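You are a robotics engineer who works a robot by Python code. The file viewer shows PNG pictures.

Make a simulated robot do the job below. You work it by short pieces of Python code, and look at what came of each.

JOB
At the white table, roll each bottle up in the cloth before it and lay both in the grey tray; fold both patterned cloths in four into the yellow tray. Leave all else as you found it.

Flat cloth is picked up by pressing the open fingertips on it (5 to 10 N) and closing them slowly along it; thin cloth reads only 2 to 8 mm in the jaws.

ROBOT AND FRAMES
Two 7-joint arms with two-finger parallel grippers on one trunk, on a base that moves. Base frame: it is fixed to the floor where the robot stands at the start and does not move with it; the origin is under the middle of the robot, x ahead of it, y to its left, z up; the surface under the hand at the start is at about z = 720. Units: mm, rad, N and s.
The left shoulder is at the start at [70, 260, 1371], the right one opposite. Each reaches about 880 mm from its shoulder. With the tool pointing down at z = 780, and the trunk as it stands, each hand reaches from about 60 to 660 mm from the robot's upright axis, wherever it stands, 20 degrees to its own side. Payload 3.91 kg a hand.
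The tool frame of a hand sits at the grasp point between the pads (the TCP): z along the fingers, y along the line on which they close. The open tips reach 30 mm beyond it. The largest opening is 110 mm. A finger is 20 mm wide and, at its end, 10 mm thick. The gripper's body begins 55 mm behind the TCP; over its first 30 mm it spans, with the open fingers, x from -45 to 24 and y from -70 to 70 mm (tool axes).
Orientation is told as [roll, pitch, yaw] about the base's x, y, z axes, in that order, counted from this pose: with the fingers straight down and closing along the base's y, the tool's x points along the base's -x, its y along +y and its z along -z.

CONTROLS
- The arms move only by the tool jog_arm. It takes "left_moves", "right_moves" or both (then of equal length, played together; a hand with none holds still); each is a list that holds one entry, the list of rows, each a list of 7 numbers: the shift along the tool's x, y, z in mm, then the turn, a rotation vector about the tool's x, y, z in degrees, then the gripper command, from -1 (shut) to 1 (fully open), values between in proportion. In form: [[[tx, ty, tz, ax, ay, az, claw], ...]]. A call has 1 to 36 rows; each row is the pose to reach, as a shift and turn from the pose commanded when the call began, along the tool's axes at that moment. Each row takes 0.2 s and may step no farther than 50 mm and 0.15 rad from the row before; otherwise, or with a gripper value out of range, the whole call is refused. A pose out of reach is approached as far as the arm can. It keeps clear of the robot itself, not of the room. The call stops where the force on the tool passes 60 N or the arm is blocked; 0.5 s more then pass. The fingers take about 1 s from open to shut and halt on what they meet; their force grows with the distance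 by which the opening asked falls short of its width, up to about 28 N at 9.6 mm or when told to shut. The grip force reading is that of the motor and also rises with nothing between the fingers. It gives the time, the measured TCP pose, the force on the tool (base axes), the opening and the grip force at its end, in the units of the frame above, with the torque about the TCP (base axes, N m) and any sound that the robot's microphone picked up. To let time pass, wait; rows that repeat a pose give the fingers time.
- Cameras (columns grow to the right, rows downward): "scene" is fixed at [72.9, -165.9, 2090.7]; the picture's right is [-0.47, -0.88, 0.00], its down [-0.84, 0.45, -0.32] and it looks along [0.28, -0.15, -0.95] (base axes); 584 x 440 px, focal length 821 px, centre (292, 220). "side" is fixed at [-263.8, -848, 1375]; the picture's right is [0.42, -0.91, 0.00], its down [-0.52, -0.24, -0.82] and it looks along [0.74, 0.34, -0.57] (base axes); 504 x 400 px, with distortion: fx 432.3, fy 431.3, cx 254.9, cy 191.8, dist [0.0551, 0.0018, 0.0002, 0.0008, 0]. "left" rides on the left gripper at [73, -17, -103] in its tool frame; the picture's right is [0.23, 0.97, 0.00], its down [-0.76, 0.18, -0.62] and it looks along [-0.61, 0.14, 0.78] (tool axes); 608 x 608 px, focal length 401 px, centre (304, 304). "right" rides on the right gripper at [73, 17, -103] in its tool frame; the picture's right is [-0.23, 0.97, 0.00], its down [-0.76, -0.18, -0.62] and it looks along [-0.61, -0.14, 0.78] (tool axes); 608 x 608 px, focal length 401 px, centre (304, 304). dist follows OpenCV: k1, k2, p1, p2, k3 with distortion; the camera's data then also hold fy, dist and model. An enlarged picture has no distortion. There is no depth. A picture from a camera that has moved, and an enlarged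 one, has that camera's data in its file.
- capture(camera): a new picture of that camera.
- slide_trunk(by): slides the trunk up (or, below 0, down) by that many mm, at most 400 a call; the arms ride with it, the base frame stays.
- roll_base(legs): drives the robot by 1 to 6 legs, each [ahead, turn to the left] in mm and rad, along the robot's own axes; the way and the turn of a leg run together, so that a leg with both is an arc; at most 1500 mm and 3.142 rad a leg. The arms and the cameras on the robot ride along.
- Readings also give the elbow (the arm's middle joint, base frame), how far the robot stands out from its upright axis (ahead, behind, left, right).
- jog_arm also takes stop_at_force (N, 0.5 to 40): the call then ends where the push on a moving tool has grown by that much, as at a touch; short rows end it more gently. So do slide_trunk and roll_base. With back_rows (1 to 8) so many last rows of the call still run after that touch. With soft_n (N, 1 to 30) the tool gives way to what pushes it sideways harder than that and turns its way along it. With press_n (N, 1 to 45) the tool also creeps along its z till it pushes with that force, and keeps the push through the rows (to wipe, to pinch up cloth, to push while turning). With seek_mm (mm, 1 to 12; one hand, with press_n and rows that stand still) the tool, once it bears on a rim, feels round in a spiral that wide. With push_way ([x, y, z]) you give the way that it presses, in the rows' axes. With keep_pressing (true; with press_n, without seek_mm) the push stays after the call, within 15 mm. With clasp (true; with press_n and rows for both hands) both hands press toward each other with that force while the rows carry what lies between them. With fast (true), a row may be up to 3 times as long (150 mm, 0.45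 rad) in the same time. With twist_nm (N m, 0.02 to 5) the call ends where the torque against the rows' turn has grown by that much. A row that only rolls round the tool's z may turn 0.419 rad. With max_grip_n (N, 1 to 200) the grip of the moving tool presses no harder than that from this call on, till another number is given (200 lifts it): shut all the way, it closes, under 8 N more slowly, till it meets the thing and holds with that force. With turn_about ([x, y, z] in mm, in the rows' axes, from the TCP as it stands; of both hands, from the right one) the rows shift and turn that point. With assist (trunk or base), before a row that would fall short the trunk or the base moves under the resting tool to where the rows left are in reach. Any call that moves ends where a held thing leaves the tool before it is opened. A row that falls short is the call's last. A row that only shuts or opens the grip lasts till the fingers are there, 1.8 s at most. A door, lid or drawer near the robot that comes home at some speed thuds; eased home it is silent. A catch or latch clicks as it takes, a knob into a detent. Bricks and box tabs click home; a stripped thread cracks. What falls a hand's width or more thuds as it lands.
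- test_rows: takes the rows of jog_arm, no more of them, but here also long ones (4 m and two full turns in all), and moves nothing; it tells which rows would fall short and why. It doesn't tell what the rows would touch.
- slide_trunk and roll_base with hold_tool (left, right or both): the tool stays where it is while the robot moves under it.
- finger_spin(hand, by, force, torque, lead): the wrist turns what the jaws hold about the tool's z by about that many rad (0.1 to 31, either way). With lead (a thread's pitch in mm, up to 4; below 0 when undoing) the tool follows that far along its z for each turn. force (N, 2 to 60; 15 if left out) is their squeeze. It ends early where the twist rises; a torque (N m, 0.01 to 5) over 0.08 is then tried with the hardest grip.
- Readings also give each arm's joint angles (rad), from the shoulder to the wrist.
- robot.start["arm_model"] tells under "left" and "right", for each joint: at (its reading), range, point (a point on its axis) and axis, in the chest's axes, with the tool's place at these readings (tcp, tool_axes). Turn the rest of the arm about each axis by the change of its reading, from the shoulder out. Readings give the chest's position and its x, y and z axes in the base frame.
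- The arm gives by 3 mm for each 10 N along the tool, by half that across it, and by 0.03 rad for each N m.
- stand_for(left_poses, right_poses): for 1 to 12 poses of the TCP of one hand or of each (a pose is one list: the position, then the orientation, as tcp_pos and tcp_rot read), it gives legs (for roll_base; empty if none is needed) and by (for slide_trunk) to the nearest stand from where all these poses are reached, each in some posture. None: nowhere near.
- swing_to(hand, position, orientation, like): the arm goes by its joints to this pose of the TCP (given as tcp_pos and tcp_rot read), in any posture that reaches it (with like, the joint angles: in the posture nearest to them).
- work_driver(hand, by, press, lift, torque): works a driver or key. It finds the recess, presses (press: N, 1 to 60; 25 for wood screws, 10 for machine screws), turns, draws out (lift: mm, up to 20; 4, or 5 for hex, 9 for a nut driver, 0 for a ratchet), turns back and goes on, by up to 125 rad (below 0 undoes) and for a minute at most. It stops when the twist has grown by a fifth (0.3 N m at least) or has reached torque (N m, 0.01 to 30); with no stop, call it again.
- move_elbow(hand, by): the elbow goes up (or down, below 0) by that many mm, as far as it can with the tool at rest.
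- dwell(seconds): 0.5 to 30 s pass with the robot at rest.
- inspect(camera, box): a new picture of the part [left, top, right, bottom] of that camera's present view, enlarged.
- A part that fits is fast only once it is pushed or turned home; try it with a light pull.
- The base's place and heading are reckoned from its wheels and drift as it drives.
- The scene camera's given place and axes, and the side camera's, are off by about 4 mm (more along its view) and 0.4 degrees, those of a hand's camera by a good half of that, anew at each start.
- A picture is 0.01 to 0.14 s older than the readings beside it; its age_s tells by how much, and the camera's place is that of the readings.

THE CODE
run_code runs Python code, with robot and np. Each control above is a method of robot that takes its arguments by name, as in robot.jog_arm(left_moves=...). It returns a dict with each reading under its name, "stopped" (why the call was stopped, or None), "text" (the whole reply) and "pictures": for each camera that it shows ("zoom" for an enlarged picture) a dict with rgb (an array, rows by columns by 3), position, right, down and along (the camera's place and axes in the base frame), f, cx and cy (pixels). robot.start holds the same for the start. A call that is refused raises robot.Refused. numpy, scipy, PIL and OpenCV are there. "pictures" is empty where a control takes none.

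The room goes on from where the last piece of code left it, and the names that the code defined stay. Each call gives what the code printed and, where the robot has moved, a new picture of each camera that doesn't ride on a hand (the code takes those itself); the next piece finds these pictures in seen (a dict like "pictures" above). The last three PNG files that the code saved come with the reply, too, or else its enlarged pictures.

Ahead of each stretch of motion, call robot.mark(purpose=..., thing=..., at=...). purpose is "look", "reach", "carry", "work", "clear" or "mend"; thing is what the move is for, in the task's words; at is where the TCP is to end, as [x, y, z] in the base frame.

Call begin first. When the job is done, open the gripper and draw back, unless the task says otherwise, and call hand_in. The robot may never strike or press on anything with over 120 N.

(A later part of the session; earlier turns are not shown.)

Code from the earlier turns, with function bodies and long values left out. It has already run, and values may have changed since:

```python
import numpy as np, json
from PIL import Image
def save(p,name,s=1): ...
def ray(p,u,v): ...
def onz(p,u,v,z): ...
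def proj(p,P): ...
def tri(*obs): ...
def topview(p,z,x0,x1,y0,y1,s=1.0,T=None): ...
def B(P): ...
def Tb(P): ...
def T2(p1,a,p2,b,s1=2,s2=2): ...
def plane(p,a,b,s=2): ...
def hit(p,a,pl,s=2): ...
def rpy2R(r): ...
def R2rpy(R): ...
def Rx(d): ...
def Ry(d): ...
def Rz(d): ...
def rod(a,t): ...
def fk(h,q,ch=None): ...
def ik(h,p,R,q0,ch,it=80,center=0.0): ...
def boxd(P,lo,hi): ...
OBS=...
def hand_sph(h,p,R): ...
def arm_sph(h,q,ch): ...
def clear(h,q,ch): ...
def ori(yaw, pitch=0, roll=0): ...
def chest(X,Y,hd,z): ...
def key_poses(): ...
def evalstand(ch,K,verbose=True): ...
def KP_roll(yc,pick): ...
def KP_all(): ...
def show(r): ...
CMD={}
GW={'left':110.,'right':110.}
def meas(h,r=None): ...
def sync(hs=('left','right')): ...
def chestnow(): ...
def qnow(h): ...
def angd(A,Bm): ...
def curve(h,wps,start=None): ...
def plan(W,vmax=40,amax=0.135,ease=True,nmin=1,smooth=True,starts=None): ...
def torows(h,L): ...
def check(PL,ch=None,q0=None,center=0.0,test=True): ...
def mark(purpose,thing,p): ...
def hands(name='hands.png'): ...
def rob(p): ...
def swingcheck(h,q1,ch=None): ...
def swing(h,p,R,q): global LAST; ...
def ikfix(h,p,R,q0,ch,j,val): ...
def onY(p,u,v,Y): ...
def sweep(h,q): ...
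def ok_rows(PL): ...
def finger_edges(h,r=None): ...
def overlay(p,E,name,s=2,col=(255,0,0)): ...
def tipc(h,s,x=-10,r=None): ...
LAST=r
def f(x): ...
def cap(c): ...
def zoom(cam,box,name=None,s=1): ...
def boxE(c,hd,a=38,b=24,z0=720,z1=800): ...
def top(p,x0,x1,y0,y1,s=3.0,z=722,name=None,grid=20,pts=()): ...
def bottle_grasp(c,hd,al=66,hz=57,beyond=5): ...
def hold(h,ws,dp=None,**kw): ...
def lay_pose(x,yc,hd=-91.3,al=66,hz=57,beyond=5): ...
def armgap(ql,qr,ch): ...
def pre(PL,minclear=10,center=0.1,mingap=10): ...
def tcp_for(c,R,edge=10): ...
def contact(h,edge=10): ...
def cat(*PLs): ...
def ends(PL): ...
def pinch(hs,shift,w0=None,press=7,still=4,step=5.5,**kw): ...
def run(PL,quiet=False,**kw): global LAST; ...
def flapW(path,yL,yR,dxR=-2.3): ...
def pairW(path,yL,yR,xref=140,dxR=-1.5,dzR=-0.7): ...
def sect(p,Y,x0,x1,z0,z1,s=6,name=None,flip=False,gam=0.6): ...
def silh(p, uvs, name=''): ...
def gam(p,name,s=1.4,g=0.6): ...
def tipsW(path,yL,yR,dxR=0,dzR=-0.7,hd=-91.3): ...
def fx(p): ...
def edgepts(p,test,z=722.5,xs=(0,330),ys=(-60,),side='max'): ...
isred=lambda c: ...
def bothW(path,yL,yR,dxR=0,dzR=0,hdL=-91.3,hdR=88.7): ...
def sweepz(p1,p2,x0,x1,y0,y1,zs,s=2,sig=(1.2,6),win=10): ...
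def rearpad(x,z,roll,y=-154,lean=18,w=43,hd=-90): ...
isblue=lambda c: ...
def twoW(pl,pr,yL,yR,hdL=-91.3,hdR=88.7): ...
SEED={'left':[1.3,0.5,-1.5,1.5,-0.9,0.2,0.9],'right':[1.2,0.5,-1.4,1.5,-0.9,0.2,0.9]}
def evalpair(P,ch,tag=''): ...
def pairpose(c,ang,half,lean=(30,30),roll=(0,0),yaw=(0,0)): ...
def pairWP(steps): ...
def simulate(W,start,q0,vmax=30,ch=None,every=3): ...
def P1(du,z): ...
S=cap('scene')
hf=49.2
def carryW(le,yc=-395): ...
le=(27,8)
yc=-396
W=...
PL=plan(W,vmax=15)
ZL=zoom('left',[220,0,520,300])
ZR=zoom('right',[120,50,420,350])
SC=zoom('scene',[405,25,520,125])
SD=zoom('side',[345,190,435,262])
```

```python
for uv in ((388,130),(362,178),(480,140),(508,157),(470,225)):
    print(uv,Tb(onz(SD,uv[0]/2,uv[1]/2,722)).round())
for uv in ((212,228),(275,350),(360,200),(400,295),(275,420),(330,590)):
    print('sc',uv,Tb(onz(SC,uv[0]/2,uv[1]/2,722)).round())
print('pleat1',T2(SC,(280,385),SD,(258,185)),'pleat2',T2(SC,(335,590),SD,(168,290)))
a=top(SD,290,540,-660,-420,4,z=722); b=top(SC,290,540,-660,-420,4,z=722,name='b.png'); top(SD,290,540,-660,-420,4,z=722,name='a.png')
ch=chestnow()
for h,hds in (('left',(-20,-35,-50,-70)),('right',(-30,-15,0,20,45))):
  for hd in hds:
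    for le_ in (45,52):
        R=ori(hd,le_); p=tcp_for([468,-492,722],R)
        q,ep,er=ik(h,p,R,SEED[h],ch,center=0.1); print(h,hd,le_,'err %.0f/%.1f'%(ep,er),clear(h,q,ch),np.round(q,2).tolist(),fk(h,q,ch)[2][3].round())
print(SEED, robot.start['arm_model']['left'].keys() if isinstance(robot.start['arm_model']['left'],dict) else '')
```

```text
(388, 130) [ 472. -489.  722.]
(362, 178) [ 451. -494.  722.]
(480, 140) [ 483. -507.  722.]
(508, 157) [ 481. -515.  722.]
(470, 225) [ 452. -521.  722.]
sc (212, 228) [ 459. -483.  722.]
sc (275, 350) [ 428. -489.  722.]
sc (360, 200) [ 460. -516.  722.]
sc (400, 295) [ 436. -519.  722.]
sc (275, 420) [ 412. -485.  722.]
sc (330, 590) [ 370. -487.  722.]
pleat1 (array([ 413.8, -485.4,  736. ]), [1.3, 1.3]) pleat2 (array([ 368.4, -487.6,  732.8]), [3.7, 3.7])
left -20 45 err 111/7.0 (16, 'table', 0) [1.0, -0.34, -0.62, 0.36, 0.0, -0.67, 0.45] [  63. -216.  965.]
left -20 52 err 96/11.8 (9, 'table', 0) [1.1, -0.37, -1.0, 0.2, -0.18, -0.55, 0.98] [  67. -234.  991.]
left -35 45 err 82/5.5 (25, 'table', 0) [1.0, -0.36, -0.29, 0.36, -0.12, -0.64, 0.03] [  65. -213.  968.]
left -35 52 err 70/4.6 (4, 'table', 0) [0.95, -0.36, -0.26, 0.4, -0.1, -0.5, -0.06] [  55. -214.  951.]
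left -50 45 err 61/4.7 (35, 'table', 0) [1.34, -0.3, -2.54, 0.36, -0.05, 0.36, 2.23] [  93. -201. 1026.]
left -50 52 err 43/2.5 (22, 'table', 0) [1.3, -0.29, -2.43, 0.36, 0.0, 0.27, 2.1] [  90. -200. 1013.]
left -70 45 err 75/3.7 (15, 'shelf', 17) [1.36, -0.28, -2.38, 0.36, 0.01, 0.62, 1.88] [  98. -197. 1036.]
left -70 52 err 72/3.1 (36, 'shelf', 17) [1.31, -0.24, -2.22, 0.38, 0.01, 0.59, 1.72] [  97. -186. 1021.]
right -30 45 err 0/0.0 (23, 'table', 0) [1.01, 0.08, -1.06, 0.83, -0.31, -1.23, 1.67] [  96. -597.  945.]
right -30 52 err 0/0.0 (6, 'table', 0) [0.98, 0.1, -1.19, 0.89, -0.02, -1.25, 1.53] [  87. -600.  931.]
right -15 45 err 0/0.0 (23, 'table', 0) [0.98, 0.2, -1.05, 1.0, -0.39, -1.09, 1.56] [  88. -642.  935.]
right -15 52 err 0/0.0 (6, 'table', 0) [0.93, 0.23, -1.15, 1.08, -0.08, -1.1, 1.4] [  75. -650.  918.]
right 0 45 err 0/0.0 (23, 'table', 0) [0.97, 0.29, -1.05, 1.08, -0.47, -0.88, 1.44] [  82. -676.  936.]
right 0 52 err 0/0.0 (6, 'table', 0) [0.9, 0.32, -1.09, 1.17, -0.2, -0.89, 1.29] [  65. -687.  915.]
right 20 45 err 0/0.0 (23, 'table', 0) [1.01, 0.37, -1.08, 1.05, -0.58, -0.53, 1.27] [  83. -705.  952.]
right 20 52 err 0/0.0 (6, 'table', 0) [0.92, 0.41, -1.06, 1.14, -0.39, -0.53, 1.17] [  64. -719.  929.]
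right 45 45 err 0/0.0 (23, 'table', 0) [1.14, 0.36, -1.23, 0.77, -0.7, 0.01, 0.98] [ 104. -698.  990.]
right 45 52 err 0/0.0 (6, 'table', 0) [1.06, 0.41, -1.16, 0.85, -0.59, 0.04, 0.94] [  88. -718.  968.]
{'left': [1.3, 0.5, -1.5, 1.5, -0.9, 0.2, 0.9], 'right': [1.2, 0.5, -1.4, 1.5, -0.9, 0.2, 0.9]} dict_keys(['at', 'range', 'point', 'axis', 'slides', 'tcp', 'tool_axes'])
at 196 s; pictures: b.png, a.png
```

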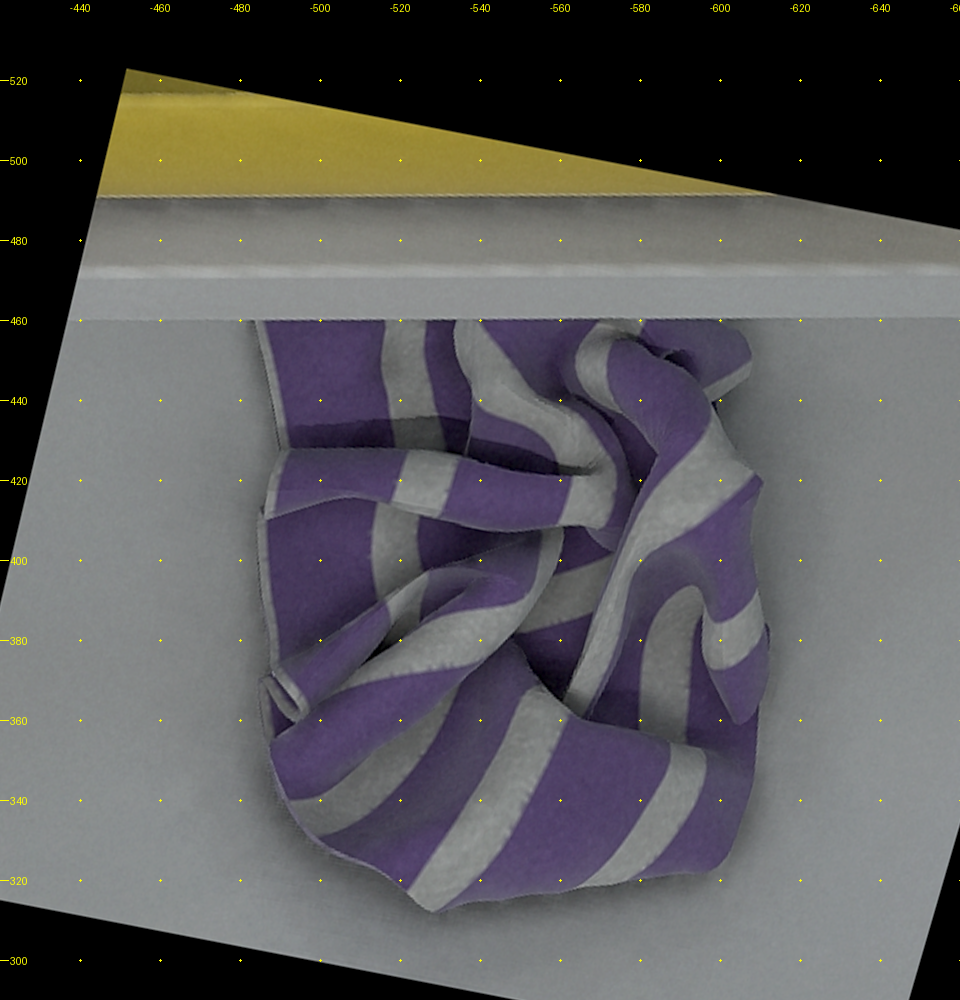

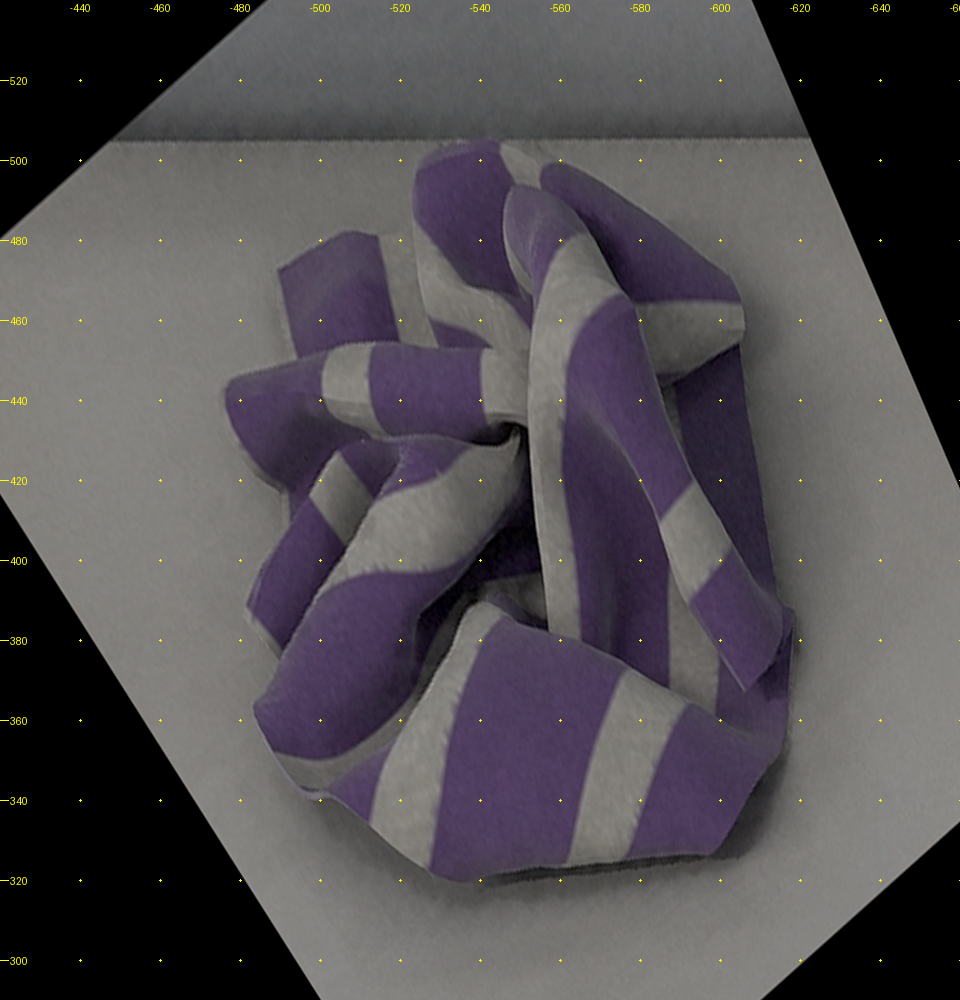

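```python
print('scene cam T',Tb(S['position']),'side',Tb(SD['position']))
for hd in (-15,0,10):
    for le_ in (30,35,40):
        R=ori(hd,le_); p=tcp_for([455,-500,722],R)
        q,ep,er=ik('right',p,R,SEED['right'],ch,center=0.1); Cs,rs=arm_sph('right',q,ch); d=(boxd(Cs,*OBS['shelf'])-rs)
        print(hd,le_,'err %.0f/%.1f'%(ep,er),clear('right',q,ch),'shelf',round(d.min()),d.argmin(),np.round(q,2).tolist(),fk('right',q,ch)[2][3].round())
def wp(c,R,w): return (tcp_for(c,R),R,w)
W={'right':[wp([230,-480,1120],Ry(-30)@ori(70,15),24),wp([170,-495,990],Ry(-25)@ori(40,18),28),wp([210,-500,850],ori(12,38),30),wp([330,-500,805],ori(0,42),30),wp([425,-500,772],ori(0,42),30)],
   'left':[wp([230,-300,1120],Ry(-28)@ori(-90,30),24),wp([160,-260,1030],Ry(-20)@ori(-88,38),28),wp([135,-240,950],Ry(-10)@ori(-82,48),30),wp([130,-235,915],Ry(-3)@ori(-77,56),30),wp([130,-235,900],ori(-75,60),30)]}
st={h:(CMD[h][0],CMD[h][1],GW[h]) for h in CMD}
_=simulate(W,st,{h:qnow(h) for h in ('left','right')},vmax=38,every=2)
```

```text
scene cam T [-279.4  -93.4 2090.7] side [-396.3 -846.  1375. ]
-15 30 err 0/0.0 (8, 'shelf', 17) shelf 8 17 [1.11, 0.13, -0.93, 0.73, -0.87, -0.97, 1.78] [ 114. -618.  982.]
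-15 35 err 0/0.0 (24, 'shelf', 17) shelf 24 17 [1.05, 0.18, -0.94, 0.89, -0.76, -1.05, 1.74] [ 102. -634.  959.]
-15 40 err 0/0.0 (35, 'table', 0) shelf 42 17 [0.99, 0.21, -0.97, 1.01, -0.61, -1.1, 1.67] [  91. -647.  941.]
0 30 err 0/0.0 (2, 'shelf', 17) shelf 2 17 [1.13, 0.21, -1.03, 0.8, -0.91, -0.76, 1.65] [ 114. -644.  988.]
0 35 err 0/0.0 (18, 'shelf', 17) shelf 18 17 [1.06, 0.26, -1.01, 0.95, -0.81, -0.84, 1.62] [ 101. -664.  966.]
0 40 err 0/0.0 (35, 'table', 0) shelf 36 17 [1.0, 0.3, -1.01, 1.07, -0.67, -0.89, 1.55] [  88. -679.  947.]
10 30 err 0/0.0 (-2, 'shelf', 17) shelf -2 17 [1.16, 0.24, -1.1, 0.81, -0.91, -0.61, 1.54] [ 115. -656.  995.]
10 35 err 0/0.0 (14, 'shelf', 17) shelf 14 17 [1.09, 0.3, -1.07, 0.96, -0.82, -0.68, 1.52] [ 102. -679.  974.]
10 40 err 0/0.0 (32, 'shelf', 17) shelf 32 17 [1.02, 0.35, -1.05, 1.08, -0.69, -0.72, 1.46] [  88. -696.  955.]
 0 | l e0 (100, 'rimf', 0) [2.1, 0.3, -1.6, 1.5, -1.1, 0.2, 1.3] | r e0 (120, 'rimf', 8) [2.2, 0.4, -1.8, 1.7, -1.2, 0.2, 1.3] gap 86
 2 | l e0 (137, 'rimf', 0) [2.1, 0.4, -1.5, 1.9, -1.1, 0.1, 1.5] | r e0 (151, 'rimf', 2) [2.3, 0.6, -1.7, 2.1, -1.2, 0.1, 1.8] gap 124
 4 | l e0 (137, 'rimf', 10) [2.0, 0.6, -1.5, 2.1, -1.1, 0.1, 1.6] | r e0 (152, 'rimf', 2) [2.3, 0.6, -1.7, 2.3, -1.2, -0.1, 2.3] gap 153
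 6 | l e0 (120, 'rimf', 10) [1.9, 0.7, -1.5, 2.2, -1.0, 0.0, 1.6] | r e2 (134, 'shelf', 1) [2.6, 0.3, -2.5, 2.5, -0.5, -0.4, 2.7] gap 181
 8 | l e0 (110, 'shelf', 10) [1.7, 0.8, -1.4, 2.3, -0.9, -0.0, 1.5] | r e1 (110, 'shelf', 1) [2.3, 0.2, -2.5, 2.5, -0.6, -0.7, 3.0] gap 212
10 | l e0 (112, 'shelf', 10) [1.5, 0.9, -1.3, 2.3, -0.9, -0.1, 1.5] | r e10 (102, 'shelf', 1) [1.5, 0.6, -1.6, 2.3, -1.4, -0.7, 3.0] gap 253
12 | l e0 (114, 'shelf', 9) [1.3, 0.9, -1.3, 2.3, -0.8, -0.1, 1.4] | r e0 (96, 'shelf', 11) [1.5, 0.5, -1.6, 2.0, -1.4, -0.8, 3.0] gap 260
14 | l e0 (116, 'shelf', 9) [1.2, 0.9, -1.2, 2.3, -0.8, -0.1, 1.4] | r e0 (24, 'shelf', 17) [1.2, 0.5, -1.3, 1.7, -1.3, -1.0, 2.5] gap 271
16 | l e0 (119, 'shelf', 9) [1.1, 0.9, -1.1, 2.3, -0.7, -0.1, 1.3] | r e0 (1, 'shelf', 17) [1.0, 0.4, -0.9, 1.4, -1.0, -1.1, 1.8] gap 292
17 | l e0 (120, 'shelf', 9) [1.0, 0.9, -1.1, 2.3, -0.7, -0.1, 1.3] | r e0 (13, 'shelf', 17) [0.9, 0.3, -0.8, 1.3, -0.8, -1.1, 1.6] gap 297
at 196 s; pictures: none, as the robot has not moved
```

```python
W={'right':[wp([235,-485,1120],Ry(-32)@ori(78,15),24),wp([190,-510,980],Ry(-35)@ori(62,20),28),wp([215,-515,840],Ry(-25)@ori(35,30),30),wp([310,-505,785],ori(8,54),30),wp([415,-500,765],ori(0,50),30)],
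   'left':[wp([230,-300,1120],Ry(-28)@ori(-90,30),24),wp([160,-260,1030],Ry(-20)@ori(-88,38),28),wp([135,-240,950],Ry(-10)@ori(-82,48),30),wp([130,-235,915],Ry(-3)@ori(-77,56),30),wp([130,-235,900],ori(-75,60),30)]}
PL,q=simulate(W,st,{h:qnow(h) for h in ('left','right')},vmax=38,every=1)
print(pre(PL))
```

```text
0 | l e0 (100, 'rimf', 0) [2.1, 0.3, -1.6, 1.5, -1.1, 0.2, 1.3] | r e0 (119, 'rimf', 8) [2.2, 0.4, -1.8, 1.7, -1.2, 0.2, 1.3] gap 88
 1 | l e0 (117, 'rimf', 0) [2.1, 0.4, -1.6, 1.7, -1.1, 0.1, 1.4] | r e0 (137, 'rimf', 6) [2.2, 0.5, -1.7, 1.9, -1.2, 0.1, 1.5] gap 111
 2 | l e0 (136, 'rimf', 0) [2.1, 0.4, -1.5, 1.9, -1.1, 0.1, 1.4] | r e0 (150, 'rimf', 4) [2.3, 0.6, -1.7, 2.0, -1.2, 0.1, 1.7] gap 132
 3 | l e0 (145, 'rimf', 10) [2.1, 0.5, -1.5, 2.0, -1.1, 0.1, 1.5] | r e0 (155, 'rimf', 2) [2.3, 0.6, -1.7, 2.2, -1.2, 0.0, 1.8] gap 152
 4 | l e0 (139, 'rimf', 10) [2.0, 0.5, -1.5, 2.1, -1.1, 0.1, 1.6] | r e0 (146, 'rimf', 2) [2.2, 0.7, -1.7, 2.3, -1.2, -0.1, 2.0] gap 173
 5 | l e0 (129, 'rimf', 10) [2.0, 0.6, -1.5, 2.2, -1.0, 0.1, 1.6] | r e0 (133, 'rimf', 2) [2.2, 0.7, -1.7, 2.4, -1.2, -0.3, 2.1] gap 194
 6 | l e0 (121, 'rimf', 10) [1.9, 0.7, -1.5, 2.2, -1.0, 0.0, 1.6] | r e2 (123, 'shelf', 2) [2.5, 0.4, -2.5, 2.5, -0.5, -0.5, 2.1] gap 213
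 7 | l e0 (118, 'shelf', 10) [1.8, 0.7, -1.4, 2.3, -1.0, -0.0, 1.6] | r e8 (106, 'shelf', 1) [2.4, 0.5, -2.5, 2.5, -0.5, -0.7, 2.1] gap 229
 8 | l e0 (111, 'shelf', 10) [1.7, 0.8, -1.4, 2.3, -0.9, -0.0, 1.5] | r e4 (103, 'shelf', 1) [2.2, 0.5, -2.5, 2.5, -0.4, -0.9, 2.1] gap 244
 9 | l e0 (110, 'shelf', 10) [1.6, 0.8, -1.4, 2.3, -0.9, -0.1, 1.5] | r e0 (106, 'shelf', 1) [1.8, 0.7, -2.0, 2.5, -0.9, -1.0, 2.2] gap 258
10 | l e0 (112, 'shelf', 10) [1.5, 0.9, -1.4, 2.3, -0.9, -0.1, 1.5] | r e0 (114, 'shelf', 1) [1.4, 0.8, -1.7, 2.4, -0.9, -1.0, 2.1] gap 271
11 | l e0 (113, 'shelf', 10) [1.4, 0.9, -1.3, 2.3, -0.8, -0.1, 1.4] | r e0 (111, 'table', 0) [1.2, 0.8, -1.5, 2.3, -0.8, -1.1, 1.9] gap 279
12 | l e0 (114, 'shelf', 9) [1.3, 0.9, -1.3, 2.3, -0.8, -0.1, 1.4] | r e0 (91, 'table', 0) [1.0, 0.8, -1.3, 2.2, -0.8, -1.1, 1.8] gap 284
13 | l e0 (114, 'shelf', 9) [1.3, 0.9, -1.3, 2.3, -0.8, -0.1, 1.4] | r e0 (77, 'table', 0) [0.8, 0.7, -1.1, 2.1, -0.7, -1.2, 1.6] gap 290
14 | l e0 (115, 'shelf', 9) [1.2, 0.9, -1.2, 2.3, -0.8, -0.1, 1.4] | r e0 (66, 'table', 0) [0.7, 0.6, -0.9, 2.0, -0.5, -1.2, 1.4] gap 290
15 | l e0 (116, 'shelf', 9) [1.1, 0.9, -1.2, 2.3, -0.8, -0.1, 1.4] | r e0 (60, 'table', 0) [0.6, 0.5, -0.8, 1.9, -0.4, -1.2, 1.3] gap 289
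16 | l e0 (118, 'shelf', 9) [1.1, 0.9, -1.2, 2.3, -0.7, -0.1, 1.4] | r e0 (56, 'table', 0) [0.7, 0.4, -0.8, 1.7, -0.4, -1.2, 1.2] gap 290
17 | l e0 (119, 'shelf', 9) [1.1, 0.9, -1.1, 2.3, -0.7, -0.1, 1.3] | r e0 (54, 'table', 0) [0.7, 0.4, -0.8, 1.6, -0.3, -1.2, 1.1] gap 292
18 | l e0 (120, 'shelf', 9) [1.0, 0.9, -1.1, 2.3, -0.7, -0.1, 1.3] | r e0 (54, 'table', 0) [0.7, 0.3, -0.8, 1.5, -0.3, -1.2, 1.1] gap 292
left rows 19 min clear (100, 'rimf', 0, 0) max err 0.0 q [1.03, 0.94, -1.12, 2.26, -0.73, -0.06, 1.34] elbow [ -42.  213. 1018.]
right rows 19 min clear (54, 'table', 0, 17) max err 8.4 q [0.72, 0.35, -0.76, 1.51, -0.3, -1.16, 1.11] elbow [  24. -703.  874.]
arm gap 88
test: every row is in reach
True
at 196 s; pictures: scene, side
```

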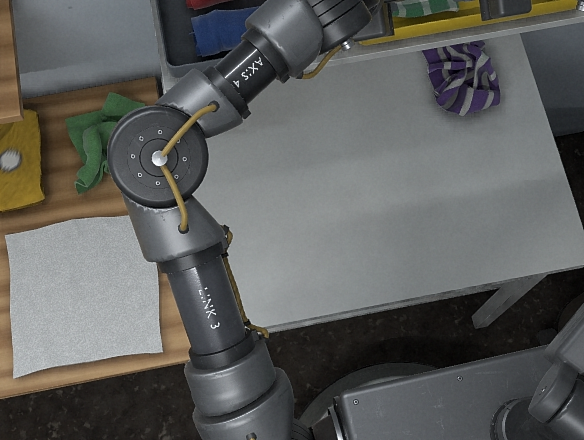

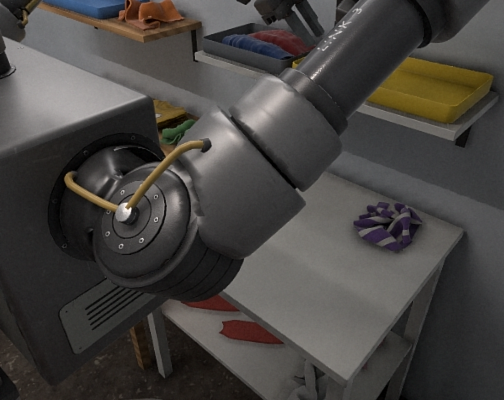

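```python
print('top far-left corner',T2(ZL,(530,148),ZR,(224,436),1,1))
print('top far-right corner',T2(ZL,(312,425),ZR,(84,84),1,1))
print('top near-right corner',T2(ZL,(42,478),ZR,(468,95),1,1))
print('top near-left',T2(ZL,(130,172),ZR,(412,470),1,1))
print('cross',T2(ZL,(398,165),ZR,(305,430),1,1),T2(ZL,(240,200),ZR,(395,430),1,1),T2(ZL,(290,250),ZR,(300,345),1,1))
a=top(ZL,320,500,-490,-310,3,z=1056);b=top(ZR,320,500,-490,-310,3,z=1056)
Image.fromarray(np.hstack([a,b])).save('a.png')
```

```text
top far-left corner (array([ 450.1, -334.1, 1069.2]), [0.1, 0.1])
top far-right corner (array([ 448.5, -461.7, 1055.9]), [0.4, 0.4])
top near-right corner (array([ 339.7, -458.8, 1054.9]), [0.6, 0.6])
top near-left (array([ 359.6, -339.1, 1065. ]), [10.9, 10.9])
cross (array([ 416.1, -339.4, 1063.5]), [1.2, 1.2]) (array([ 378.2, -347.1, 1061.1]), [0.3, 0.3]) (array([ 408.4, -374.4, 1053.4]), [2.0, 2.0])
at 196 s; pictures: a.png
```

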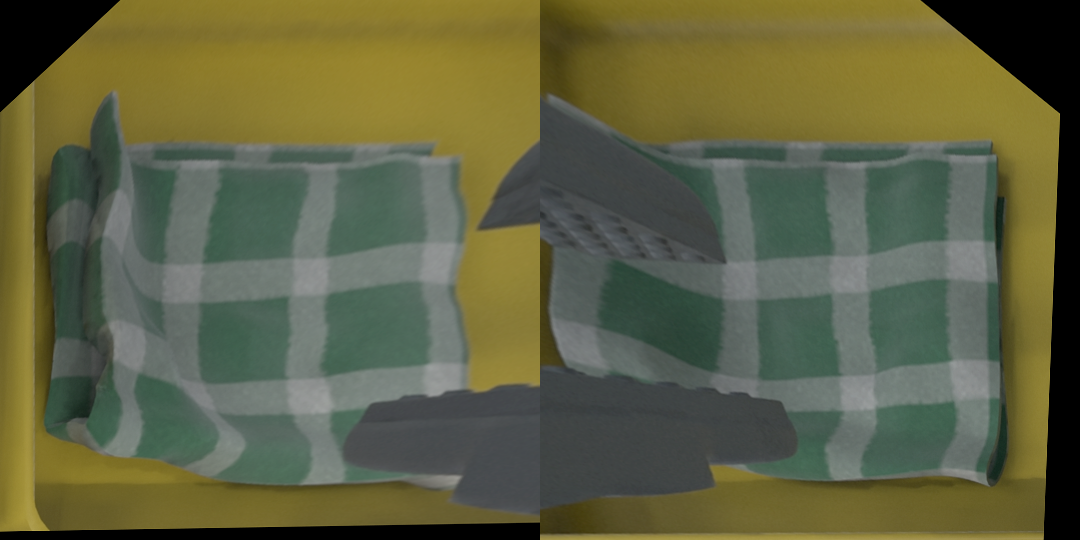

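```python
W={'right':[wp([250,-490,1122],Ry(-30)@ori(80,15),24),wp([225,-515,985],Ry(-28)@ori(64,20),28),wp([245,-518,842],Ry(-24)@ori(36,30),30),wp([320,-505,785],ori(8,53),30),wp([415,-500,765],ori(0,49),30)],
   'left':[wp([230,-300,1120],Ry(-28)@ori(-90,30),24),wp([160,-260,1030],Ry(-20)@ori(-88,38),28),wp([135,-240,950],Ry(-10)@ori(-82,48),30),wp([130,-235,915],Ry(-3)@ori(-77,56),30),wp([130,-235,900],ori(-75,60),30)]}
PL=plan(W,vmax=38)
if pre(PL,minclear=30):
    mark('reach','striped cloth',PL['right'][-1][0]); r=run(PL)
HR=cap('right'); gam(HR,'a.png',2,0.7); top(HR,380,520,-580,-440,6,z=722,name='b.png',grid=10)
```

```text
left rows 19 min clear (100, 'rimf', 0, 0) max err 0.0 q [1.03, 0.94, -1.12, 2.26, -0.73, -0.06, 1.34] elbow [ -42.  213. 1018.]
right rows 19 min clear (57, 'table', 0, 17) max err 0.0 q [0.72, 0.34, -0.75, 1.5, -0.36, -1.16, 1.14] elbow [  27. -701.  876.]
arm gap 89
test: every row is in reach
stopped: None | clock 200.3
left T [ 125.  -214.8  923.4] F [ 0.9 -0.9  0.1] w 28.7 gf 0.2 q [1.379, 0.981, -1.63, 2.264, -0.421, -0.052, 1.346]
right T [ 398.1 -499.8  791.5] F [-0.7  0.6 -1.2] w 29.4 gf 0.0 q [1.367, 0.443, -1.777, 1.475, -0.656, -0.846, 2.307]
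  clear {'right': (16, 'shelf', 17), 'left': (119, 'shelf', 9)} tips {'right': [414.3, -499.6, 764.3], 'left': [130.5, -235.2, 899.8]}
at 200 s; pictures: scene, side, a.png, b.png
```

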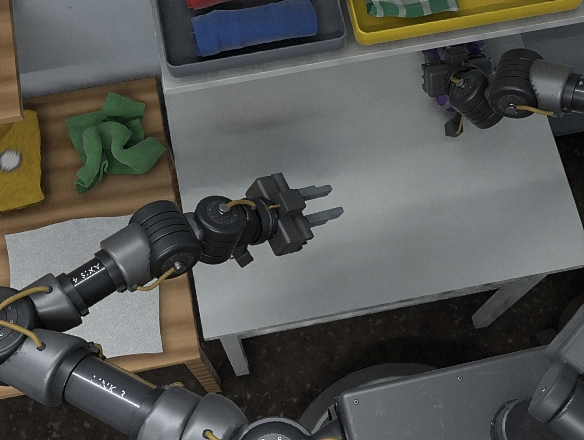

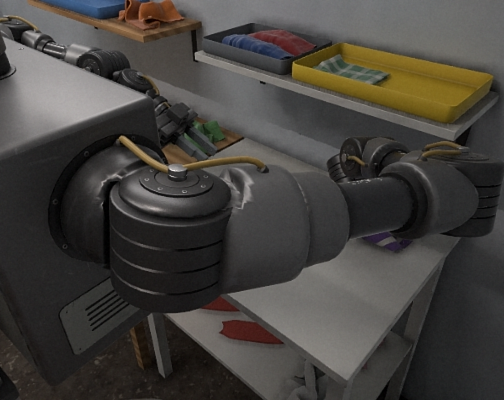

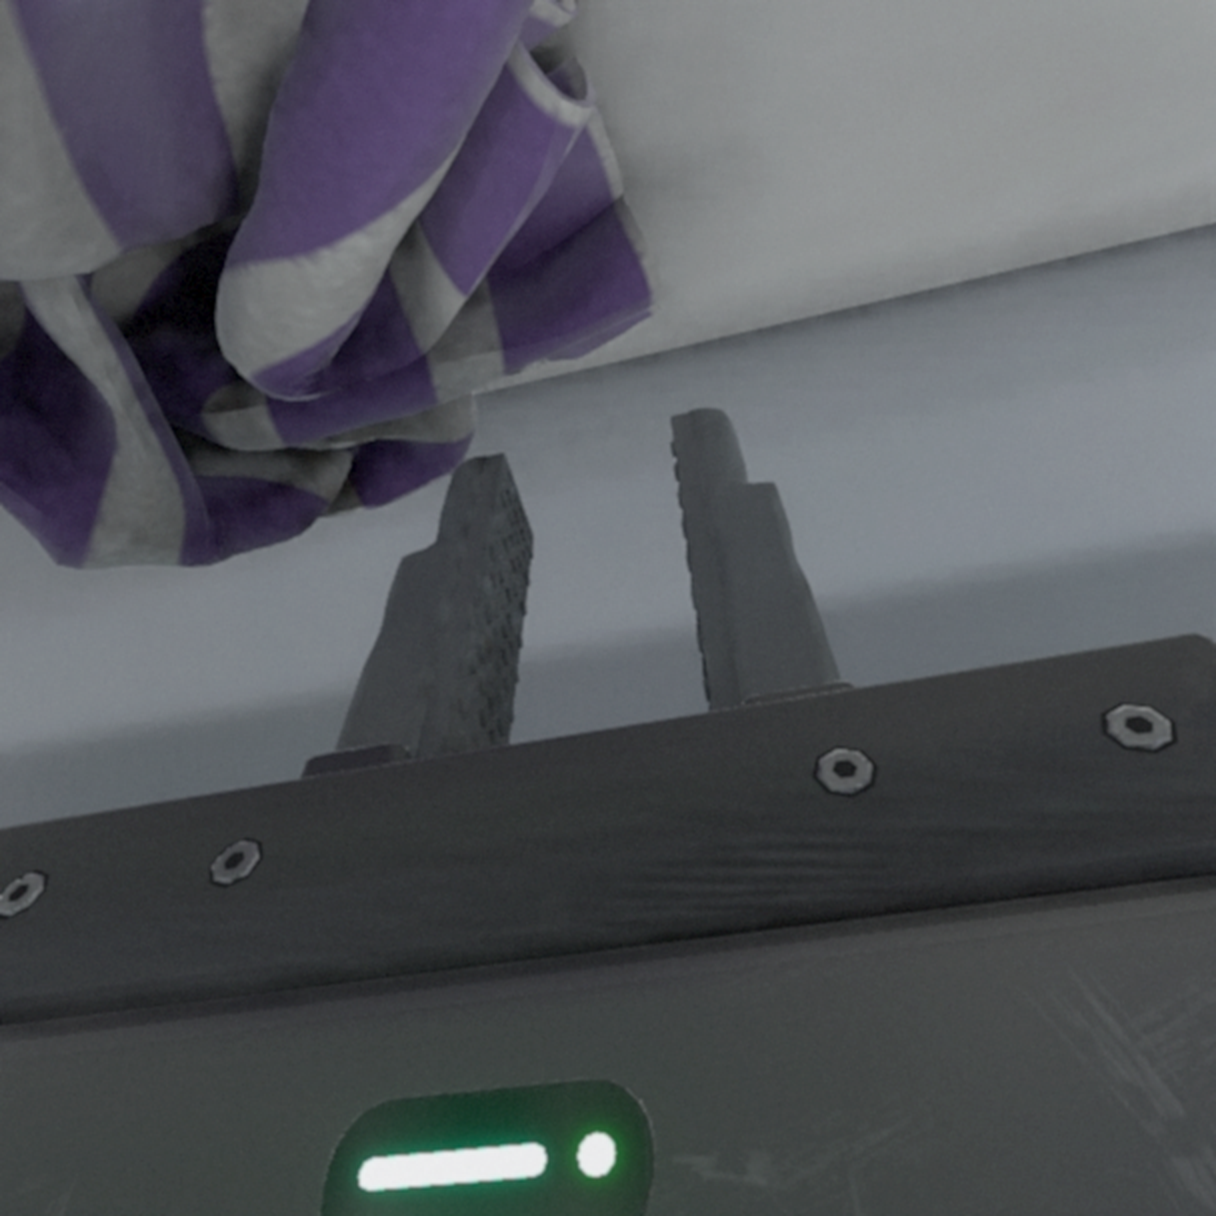

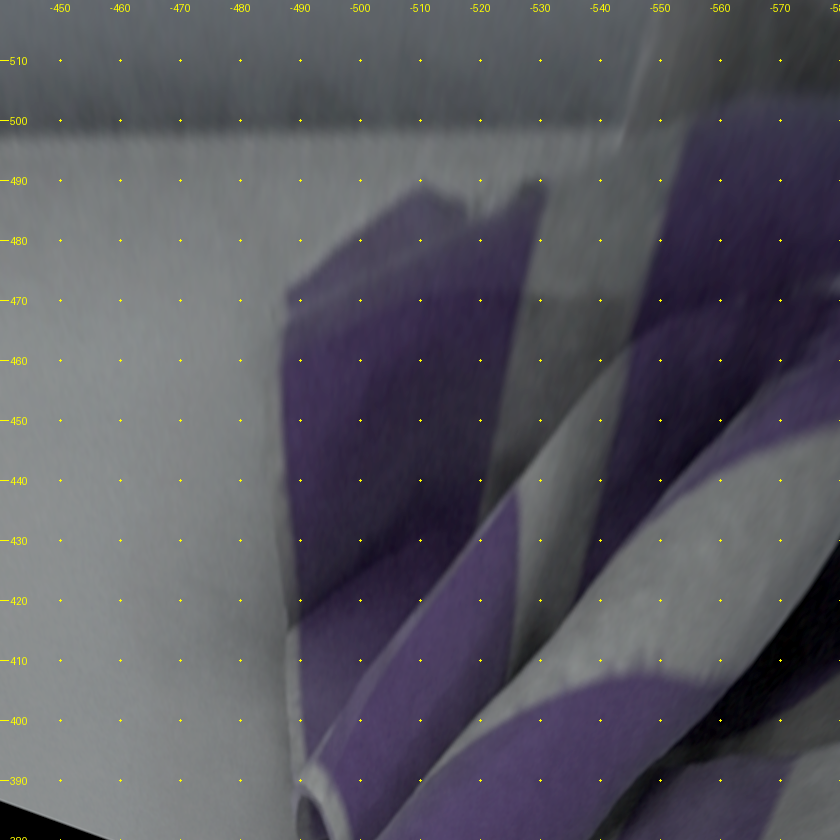

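```python
print(T2(HR,(652,314),SD,(388,130)),T2(HR,(580,358),SD,(480,140)))
Z=zoom('right',[230,120,350,240]); gam(Z,'a.png',2,0.6)
q0=qnow('right')
for cen in (0,0.02,0.1):
  for le_ in (44,47,50):
    q=q0.copy(); out=[]
    for c in ([435,-501,752],[455,-502,735],[458,-502,722]):
        R=ori(0,le_); q,ep,er=ik('right',tcp_for(c,R),R,q,ch,center=cen,it=40); Cs,rs=arm_sph('right',q,ch); d=(boxd(Cs,*OBS['shelf'])-rs); out.append((round(d.min()),int(d.argmin()),clear('right',q,ch)))
    print(cen,le_,out,np.round(q,2))
print(LAST['right_elbow'] if 'right_elbow' in LAST else [k for k in LAST])
```

```text
(array([ 475.7, -487.8,  719.6]), [0.4, 0.4]) (array([ 478.6, -508.6,  725.5]), [0.5, 0.5])
0 44 [(-6, 17, (-6, 'shelf', 17)), (7, 17, (7, 'shelf', 17)), (20, 17, (20, 'shelf', 17))] [ 1.3  0.3 -1.8  1.1 -0.6 -0.6  2.2]
0 47 [(7, 17, (7, 'shelf', 17)), (18, 17, (18, 'shelf', 17)), (31, 17, (19, 'table', 0))] [ 1.3  0.3 -1.8  1.2 -0.5 -0.7  2.2]
0 50 [(20, 17, (20, 'shelf', 17)), (31, 17, (24, 'table', 0)), (43, 17, (11, 'table', 0))] [ 1.3  0.3 -1.9  1.2 -0.5 -0.7  2.2]
0.02 44 [(-3, 17, (-3, 'shelf', 17)), (14, 17, (14, 'shelf', 17)), (31, 17, (26, 'table', 0))] [ 1.2  0.3 -1.4  1.1 -0.6 -0.8  1.9]
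0.02 47 [(11, 17, (11, 'shelf', 17)), (27, 17, (27, 'shelf', 17)), (44, 17, (19, 'table', 0))] [ 1.1  0.4 -1.5  1.2 -0.5 -0.8  1.9]
0.02 50 [(26, 17, (26, 'shelf', 17)), (41, 17, (24, 'table', 0)), (59, 17, (11, 'table', 0))] [ 1.1  0.4 -1.5  1.2 -0.4 -0.8  1.8]
0.1 44 [(12, 17, (12, 'shelf', 17)), (40, 17, (39, 'table', 0)), (61, 17, (26, 'table', 0))] [ 0.9  0.3 -0.9  1.1 -0.5 -0.9  1.4]
0.1 47 [(28, 17, (28, 'shelf', 17)), (54, 17, (32, 'table', 0)), (75, 17, (19, 'table', 0))] [ 0.9  0.3 -1.   1.2 -0.4 -0.9  1.3]
0.1 50 [(45, 17, (41, 'table', 0)), (70, 17, (24, 'table', 0)), (90, 17, (11, 'table', 0))] [ 0.9  0.3 -1.   1.2 -0.3 -0.9  1.3]
[242.0, -886.0, 1054.0]
at 200 s; pictures: a.png
```

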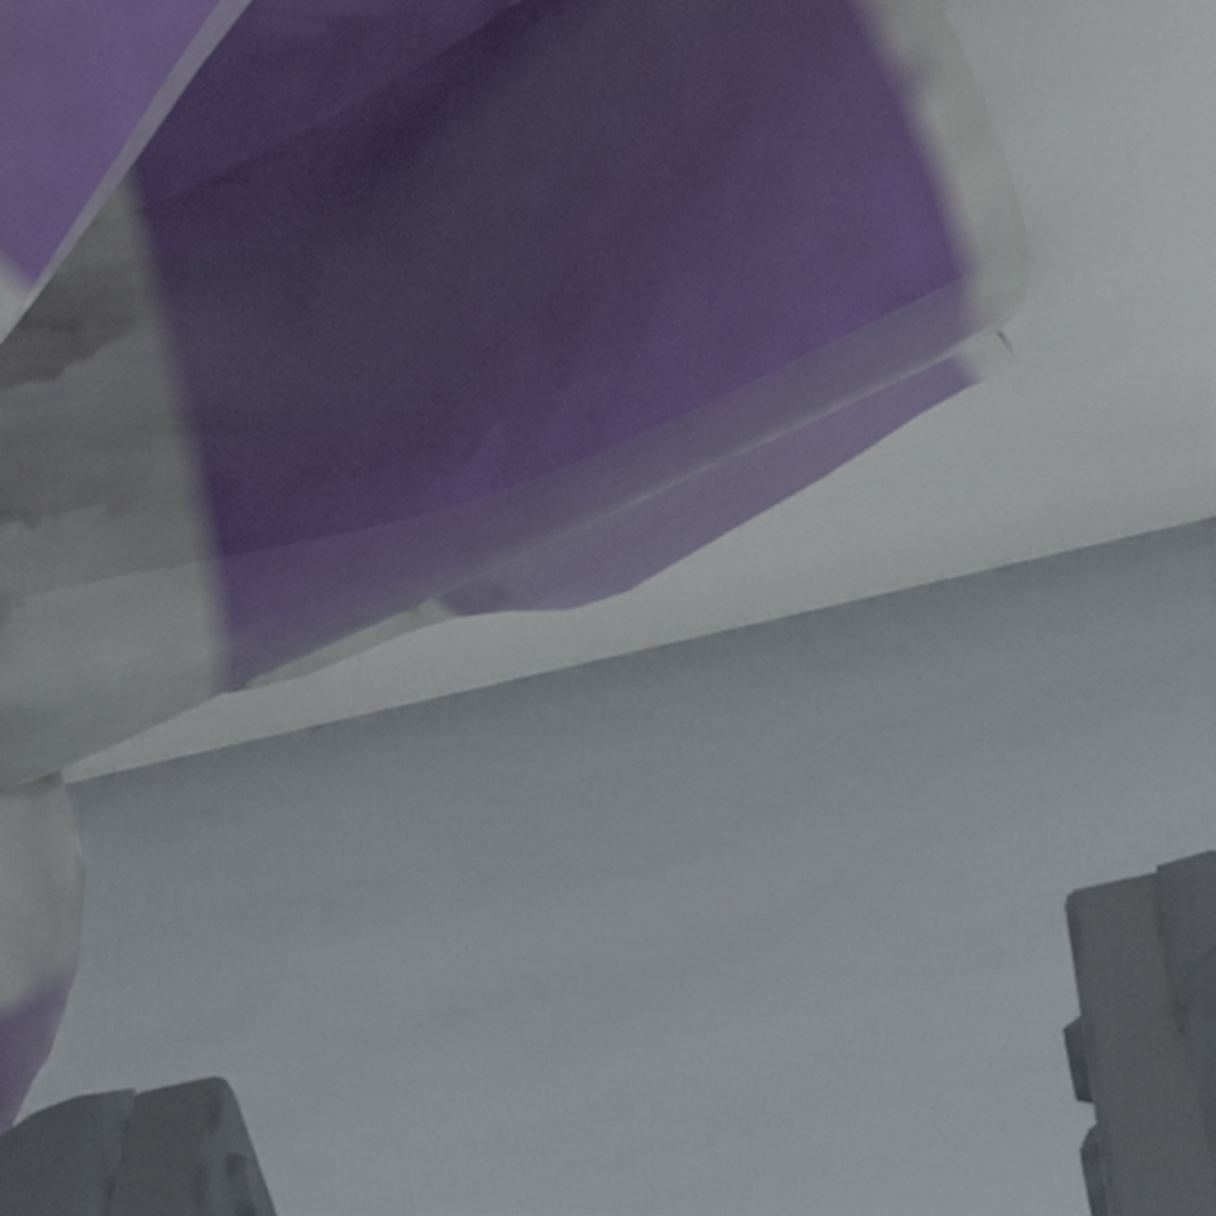

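```python
W={'right':[wp([440,-503,748],ori(0,50),30),wp([458,-505.5,729],ori(0,47.5),30)]}
PL=plan(W,vmax=22)
if pre(PL,minclear=12,center=0):
    mark('reach','striped cloth',PL['right'][-1][0]); r=run(PL,stop_at_force=10)
    if not r['stopped']:
        mark('work','striped cloth',CMD['right'][0]-[0,0,7])
        r=pinch(['right'],{'right':[0,0,0]},still=3,press=7.5)
HR=cap('right'); gam(HR,'a.png',2,0.7)
```

```text
right rows 4 min clear (16, 'shelf', 17, 0) max err 0.0 q [1.33, 0.35, -1.82, 1.19, -0.53, -0.67, 2.19] elbow [ 122. -695. 1038.]
arm gap 297
test: every row is in reach
stopped: None | clock 203.1
left T [ 125.  -214.6  923.5] F [ 0.9 -0.9  0.1] w 28.7 gf 0.0 q [1.381, 0.981, -1.63, 2.265, -0.421, -0.052, 1.346]
right T [ 441.8 -504.9  756.3] F [-0.2  0.4 -1.1] w 29.4 gf 0.0 q [1.333, 0.358, -1.833, 1.196, -0.517, -0.67, 2.19]
  clear {'right': (23, 'table', 0)} tips {'right': [457.3, -504.7, 728.7]}
 resync right off [-0.1  0.9 -9.8] 0.014
stopped: None | clock 206.5
left T [ 124.2 -214.6  923.9] F [ 1.  -1.1 -0.1] w 28.7 gf 0.1 q [1.381, 0.981, -1.63, 2.265, -0.421, -0.052, 1.346]
right T [ 442.1 -504.7  748.4] F [ 0.2 -0.3  7.4] w 2.2 gf 27.3 q [1.314, 0.347, -1.836, 1.173, -0.489, -0.677, 2.173]
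  clear {'right': (14, 'table', 0)} tips {'right': [457.8, -504.6, 721.0]}
at 207 s; pictures: scene, side, a.png
```

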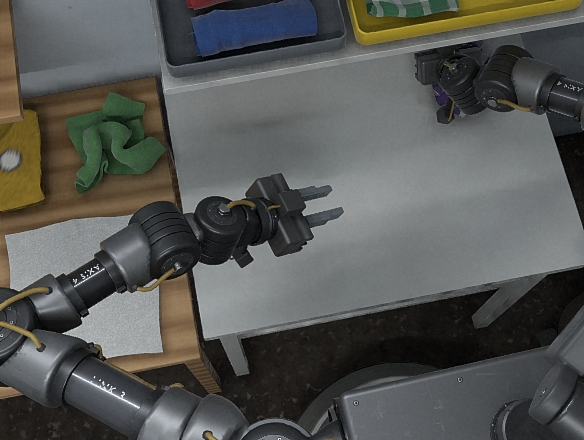

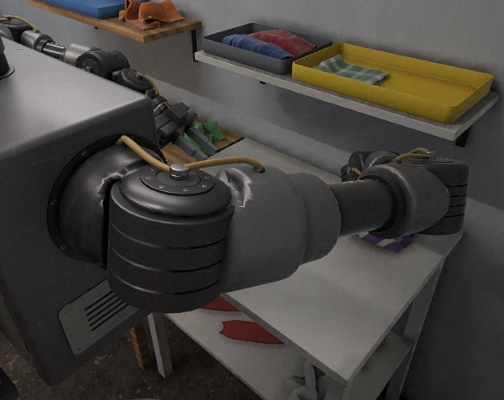

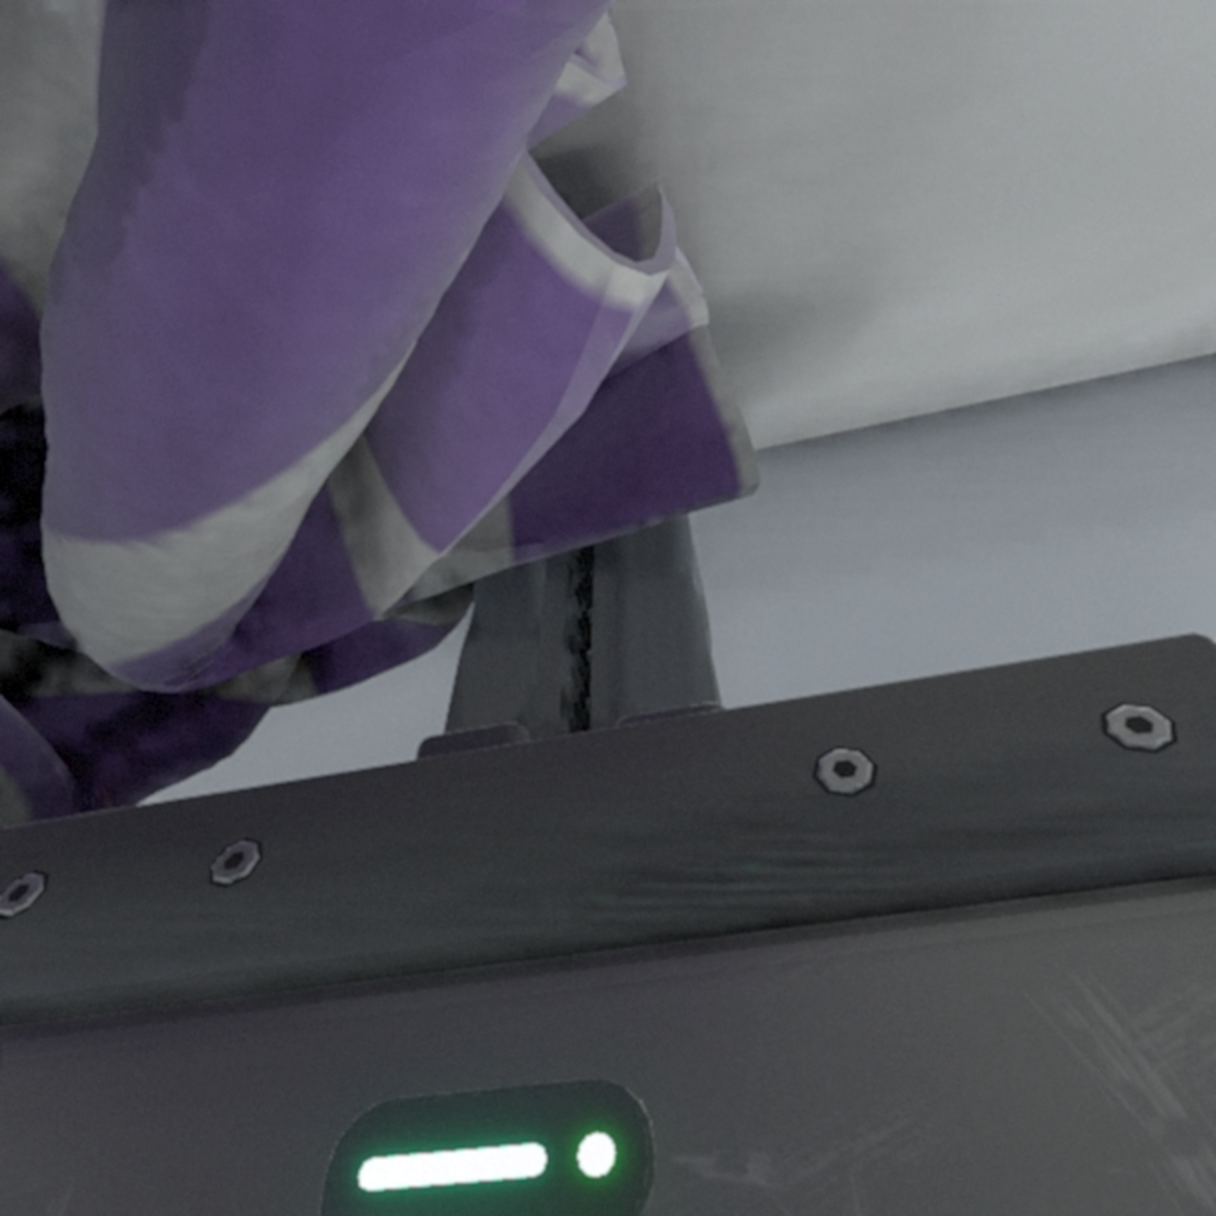

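```python
W={'right':[wp([445,-490,738],ori(0,50),0),wp([380,-450,768],ori(5,53),0),wp([290,-430,815],Ry(-10)@ori(18,42),0),wp([215,-430,915],Ry(-22)@ori(45,26),0),wp([185,-440,1075],Ry(-25)@ori(65,20),0)]}
PL=plan(W,vmax=30)
ok=pre(PL,minclear=10,center=0)
q=qnow('right')
for p,R,w in PL['right']:
    q,ep,er=ik('right',p,R,q,ch,it=40,center=0.0); print(round(ep),clear('right',q,ch),np.round(q,1).tolist(),round(armgap(qnow('left'),q,ch)))
if ok:
    mark('work','striped cloth',PL['right'][-1][0]); r=run(PL)
HL,HR=hands()
```

```text
right rows 18 min clear (22, 'table', 0, 0) max err 0.0 q [2.09, 0.52, -1.46, 2.29, -1.38, -0.06, 2.25] elbow [  66. -754. 1307.]
arm gap 191
test: every row is in reach
0 (22, 'table', 0) [1.3, 0.4, -1.8, 1.2, -0.5, -0.7, 2.2] 308
0 (29, 'shelf', 17) [1.3, 0.4, -1.8, 1.4, -0.5, -0.8, 2.2] 286
0 (36, 'shelf', 17) [1.3, 0.4, -1.8, 1.5, -0.6, -0.9, 2.3] 267
0 (48, 'table', 0) [1.3, 0.4, -1.8, 1.6, -0.6, -1.0, 2.3] 252
0 (59, 'shelf', 17) [1.4, 0.4, -1.8, 1.7, -0.6, -1.0, 2.3] 243
0 (72, 'shelf', 17) [1.4, 0.5, -1.8, 1.8, -0.7, -1.0, 2.3] 235
0 (87, 'shelf', 17) [1.4, 0.5, -1.7, 1.9, -0.8, -1.1, 2.4] 224
0 (98, 'shelf', 1) [1.4, 0.5, -1.7, 2.0, -1.0, -1.0, 2.5] 214
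0 (84, 'shelf', 1) [1.5, 0.5, -1.7, 2.1, -1.1, -1.0, 2.5] 204
0 (74, 'shelf', 1) [1.6, 0.5, -1.7, 2.2, -1.3, -0.9, 2.6] 195
0 (72, 'shelf', 1) [1.7, 0.5, -1.7, 2.3, -1.3, -0.8, 2.6] 191
0 (75, 'shelf', 1) [1.7, 0.5, -1.7, 2.3, -1.3, -0.7, 2.6] 191
0 (83, 'shelf', 1) [1.8, 0.5, -1.6, 2.4, -1.4, -0.6, 2.5] 194
0 (98, 'shelf', 1) [1.9, 0.5, -1.6, 2.4, -1.4, -0.4, 2.5] 201
0 (114, 'rimf', 1) [2.0, 0.5, -1.5, 2.4, -1.4, -0.3, 2.4] 213
0 (130, 'rimf', 2) [2.0, 0.5, -1.5, 2.3, -1.4, -0.2, 2.4] 229
0 (142, 'rimf', 2) [2.1, 0.5, -1.5, 2.3, -1.4, -0.1, 2.3] 244
0 (148, 'rimf', 2) [2.1, 0.5, -1.5, 2.3, -1.4, -0.1, 2.3] 252
 resync right off [-1.2 -2.4 -2. ] 0.007
stopped: None | clock 210.6
left T [ 125.  -214.6  923.4] F [ 0.7 -1.1 -0.1] w 28.7 gf 0.0 q [1.381, 0.981, -1.63, 2.265, -0.421, -0.052, 1.346]
right T [ 170.1 -443.1 1101.5] F [-0.3  0.9 -1.2] w 2.2 gf 27.6 q [2.204, 0.532, -1.621, 2.302, -1.229, -0.054, 2.251]
  clear {'right': (147, 'rimf', 2)} tips {'right': [183.7, -442.2, 1072.9]}
at 211 s; pictures: scene, side, hands.png
```

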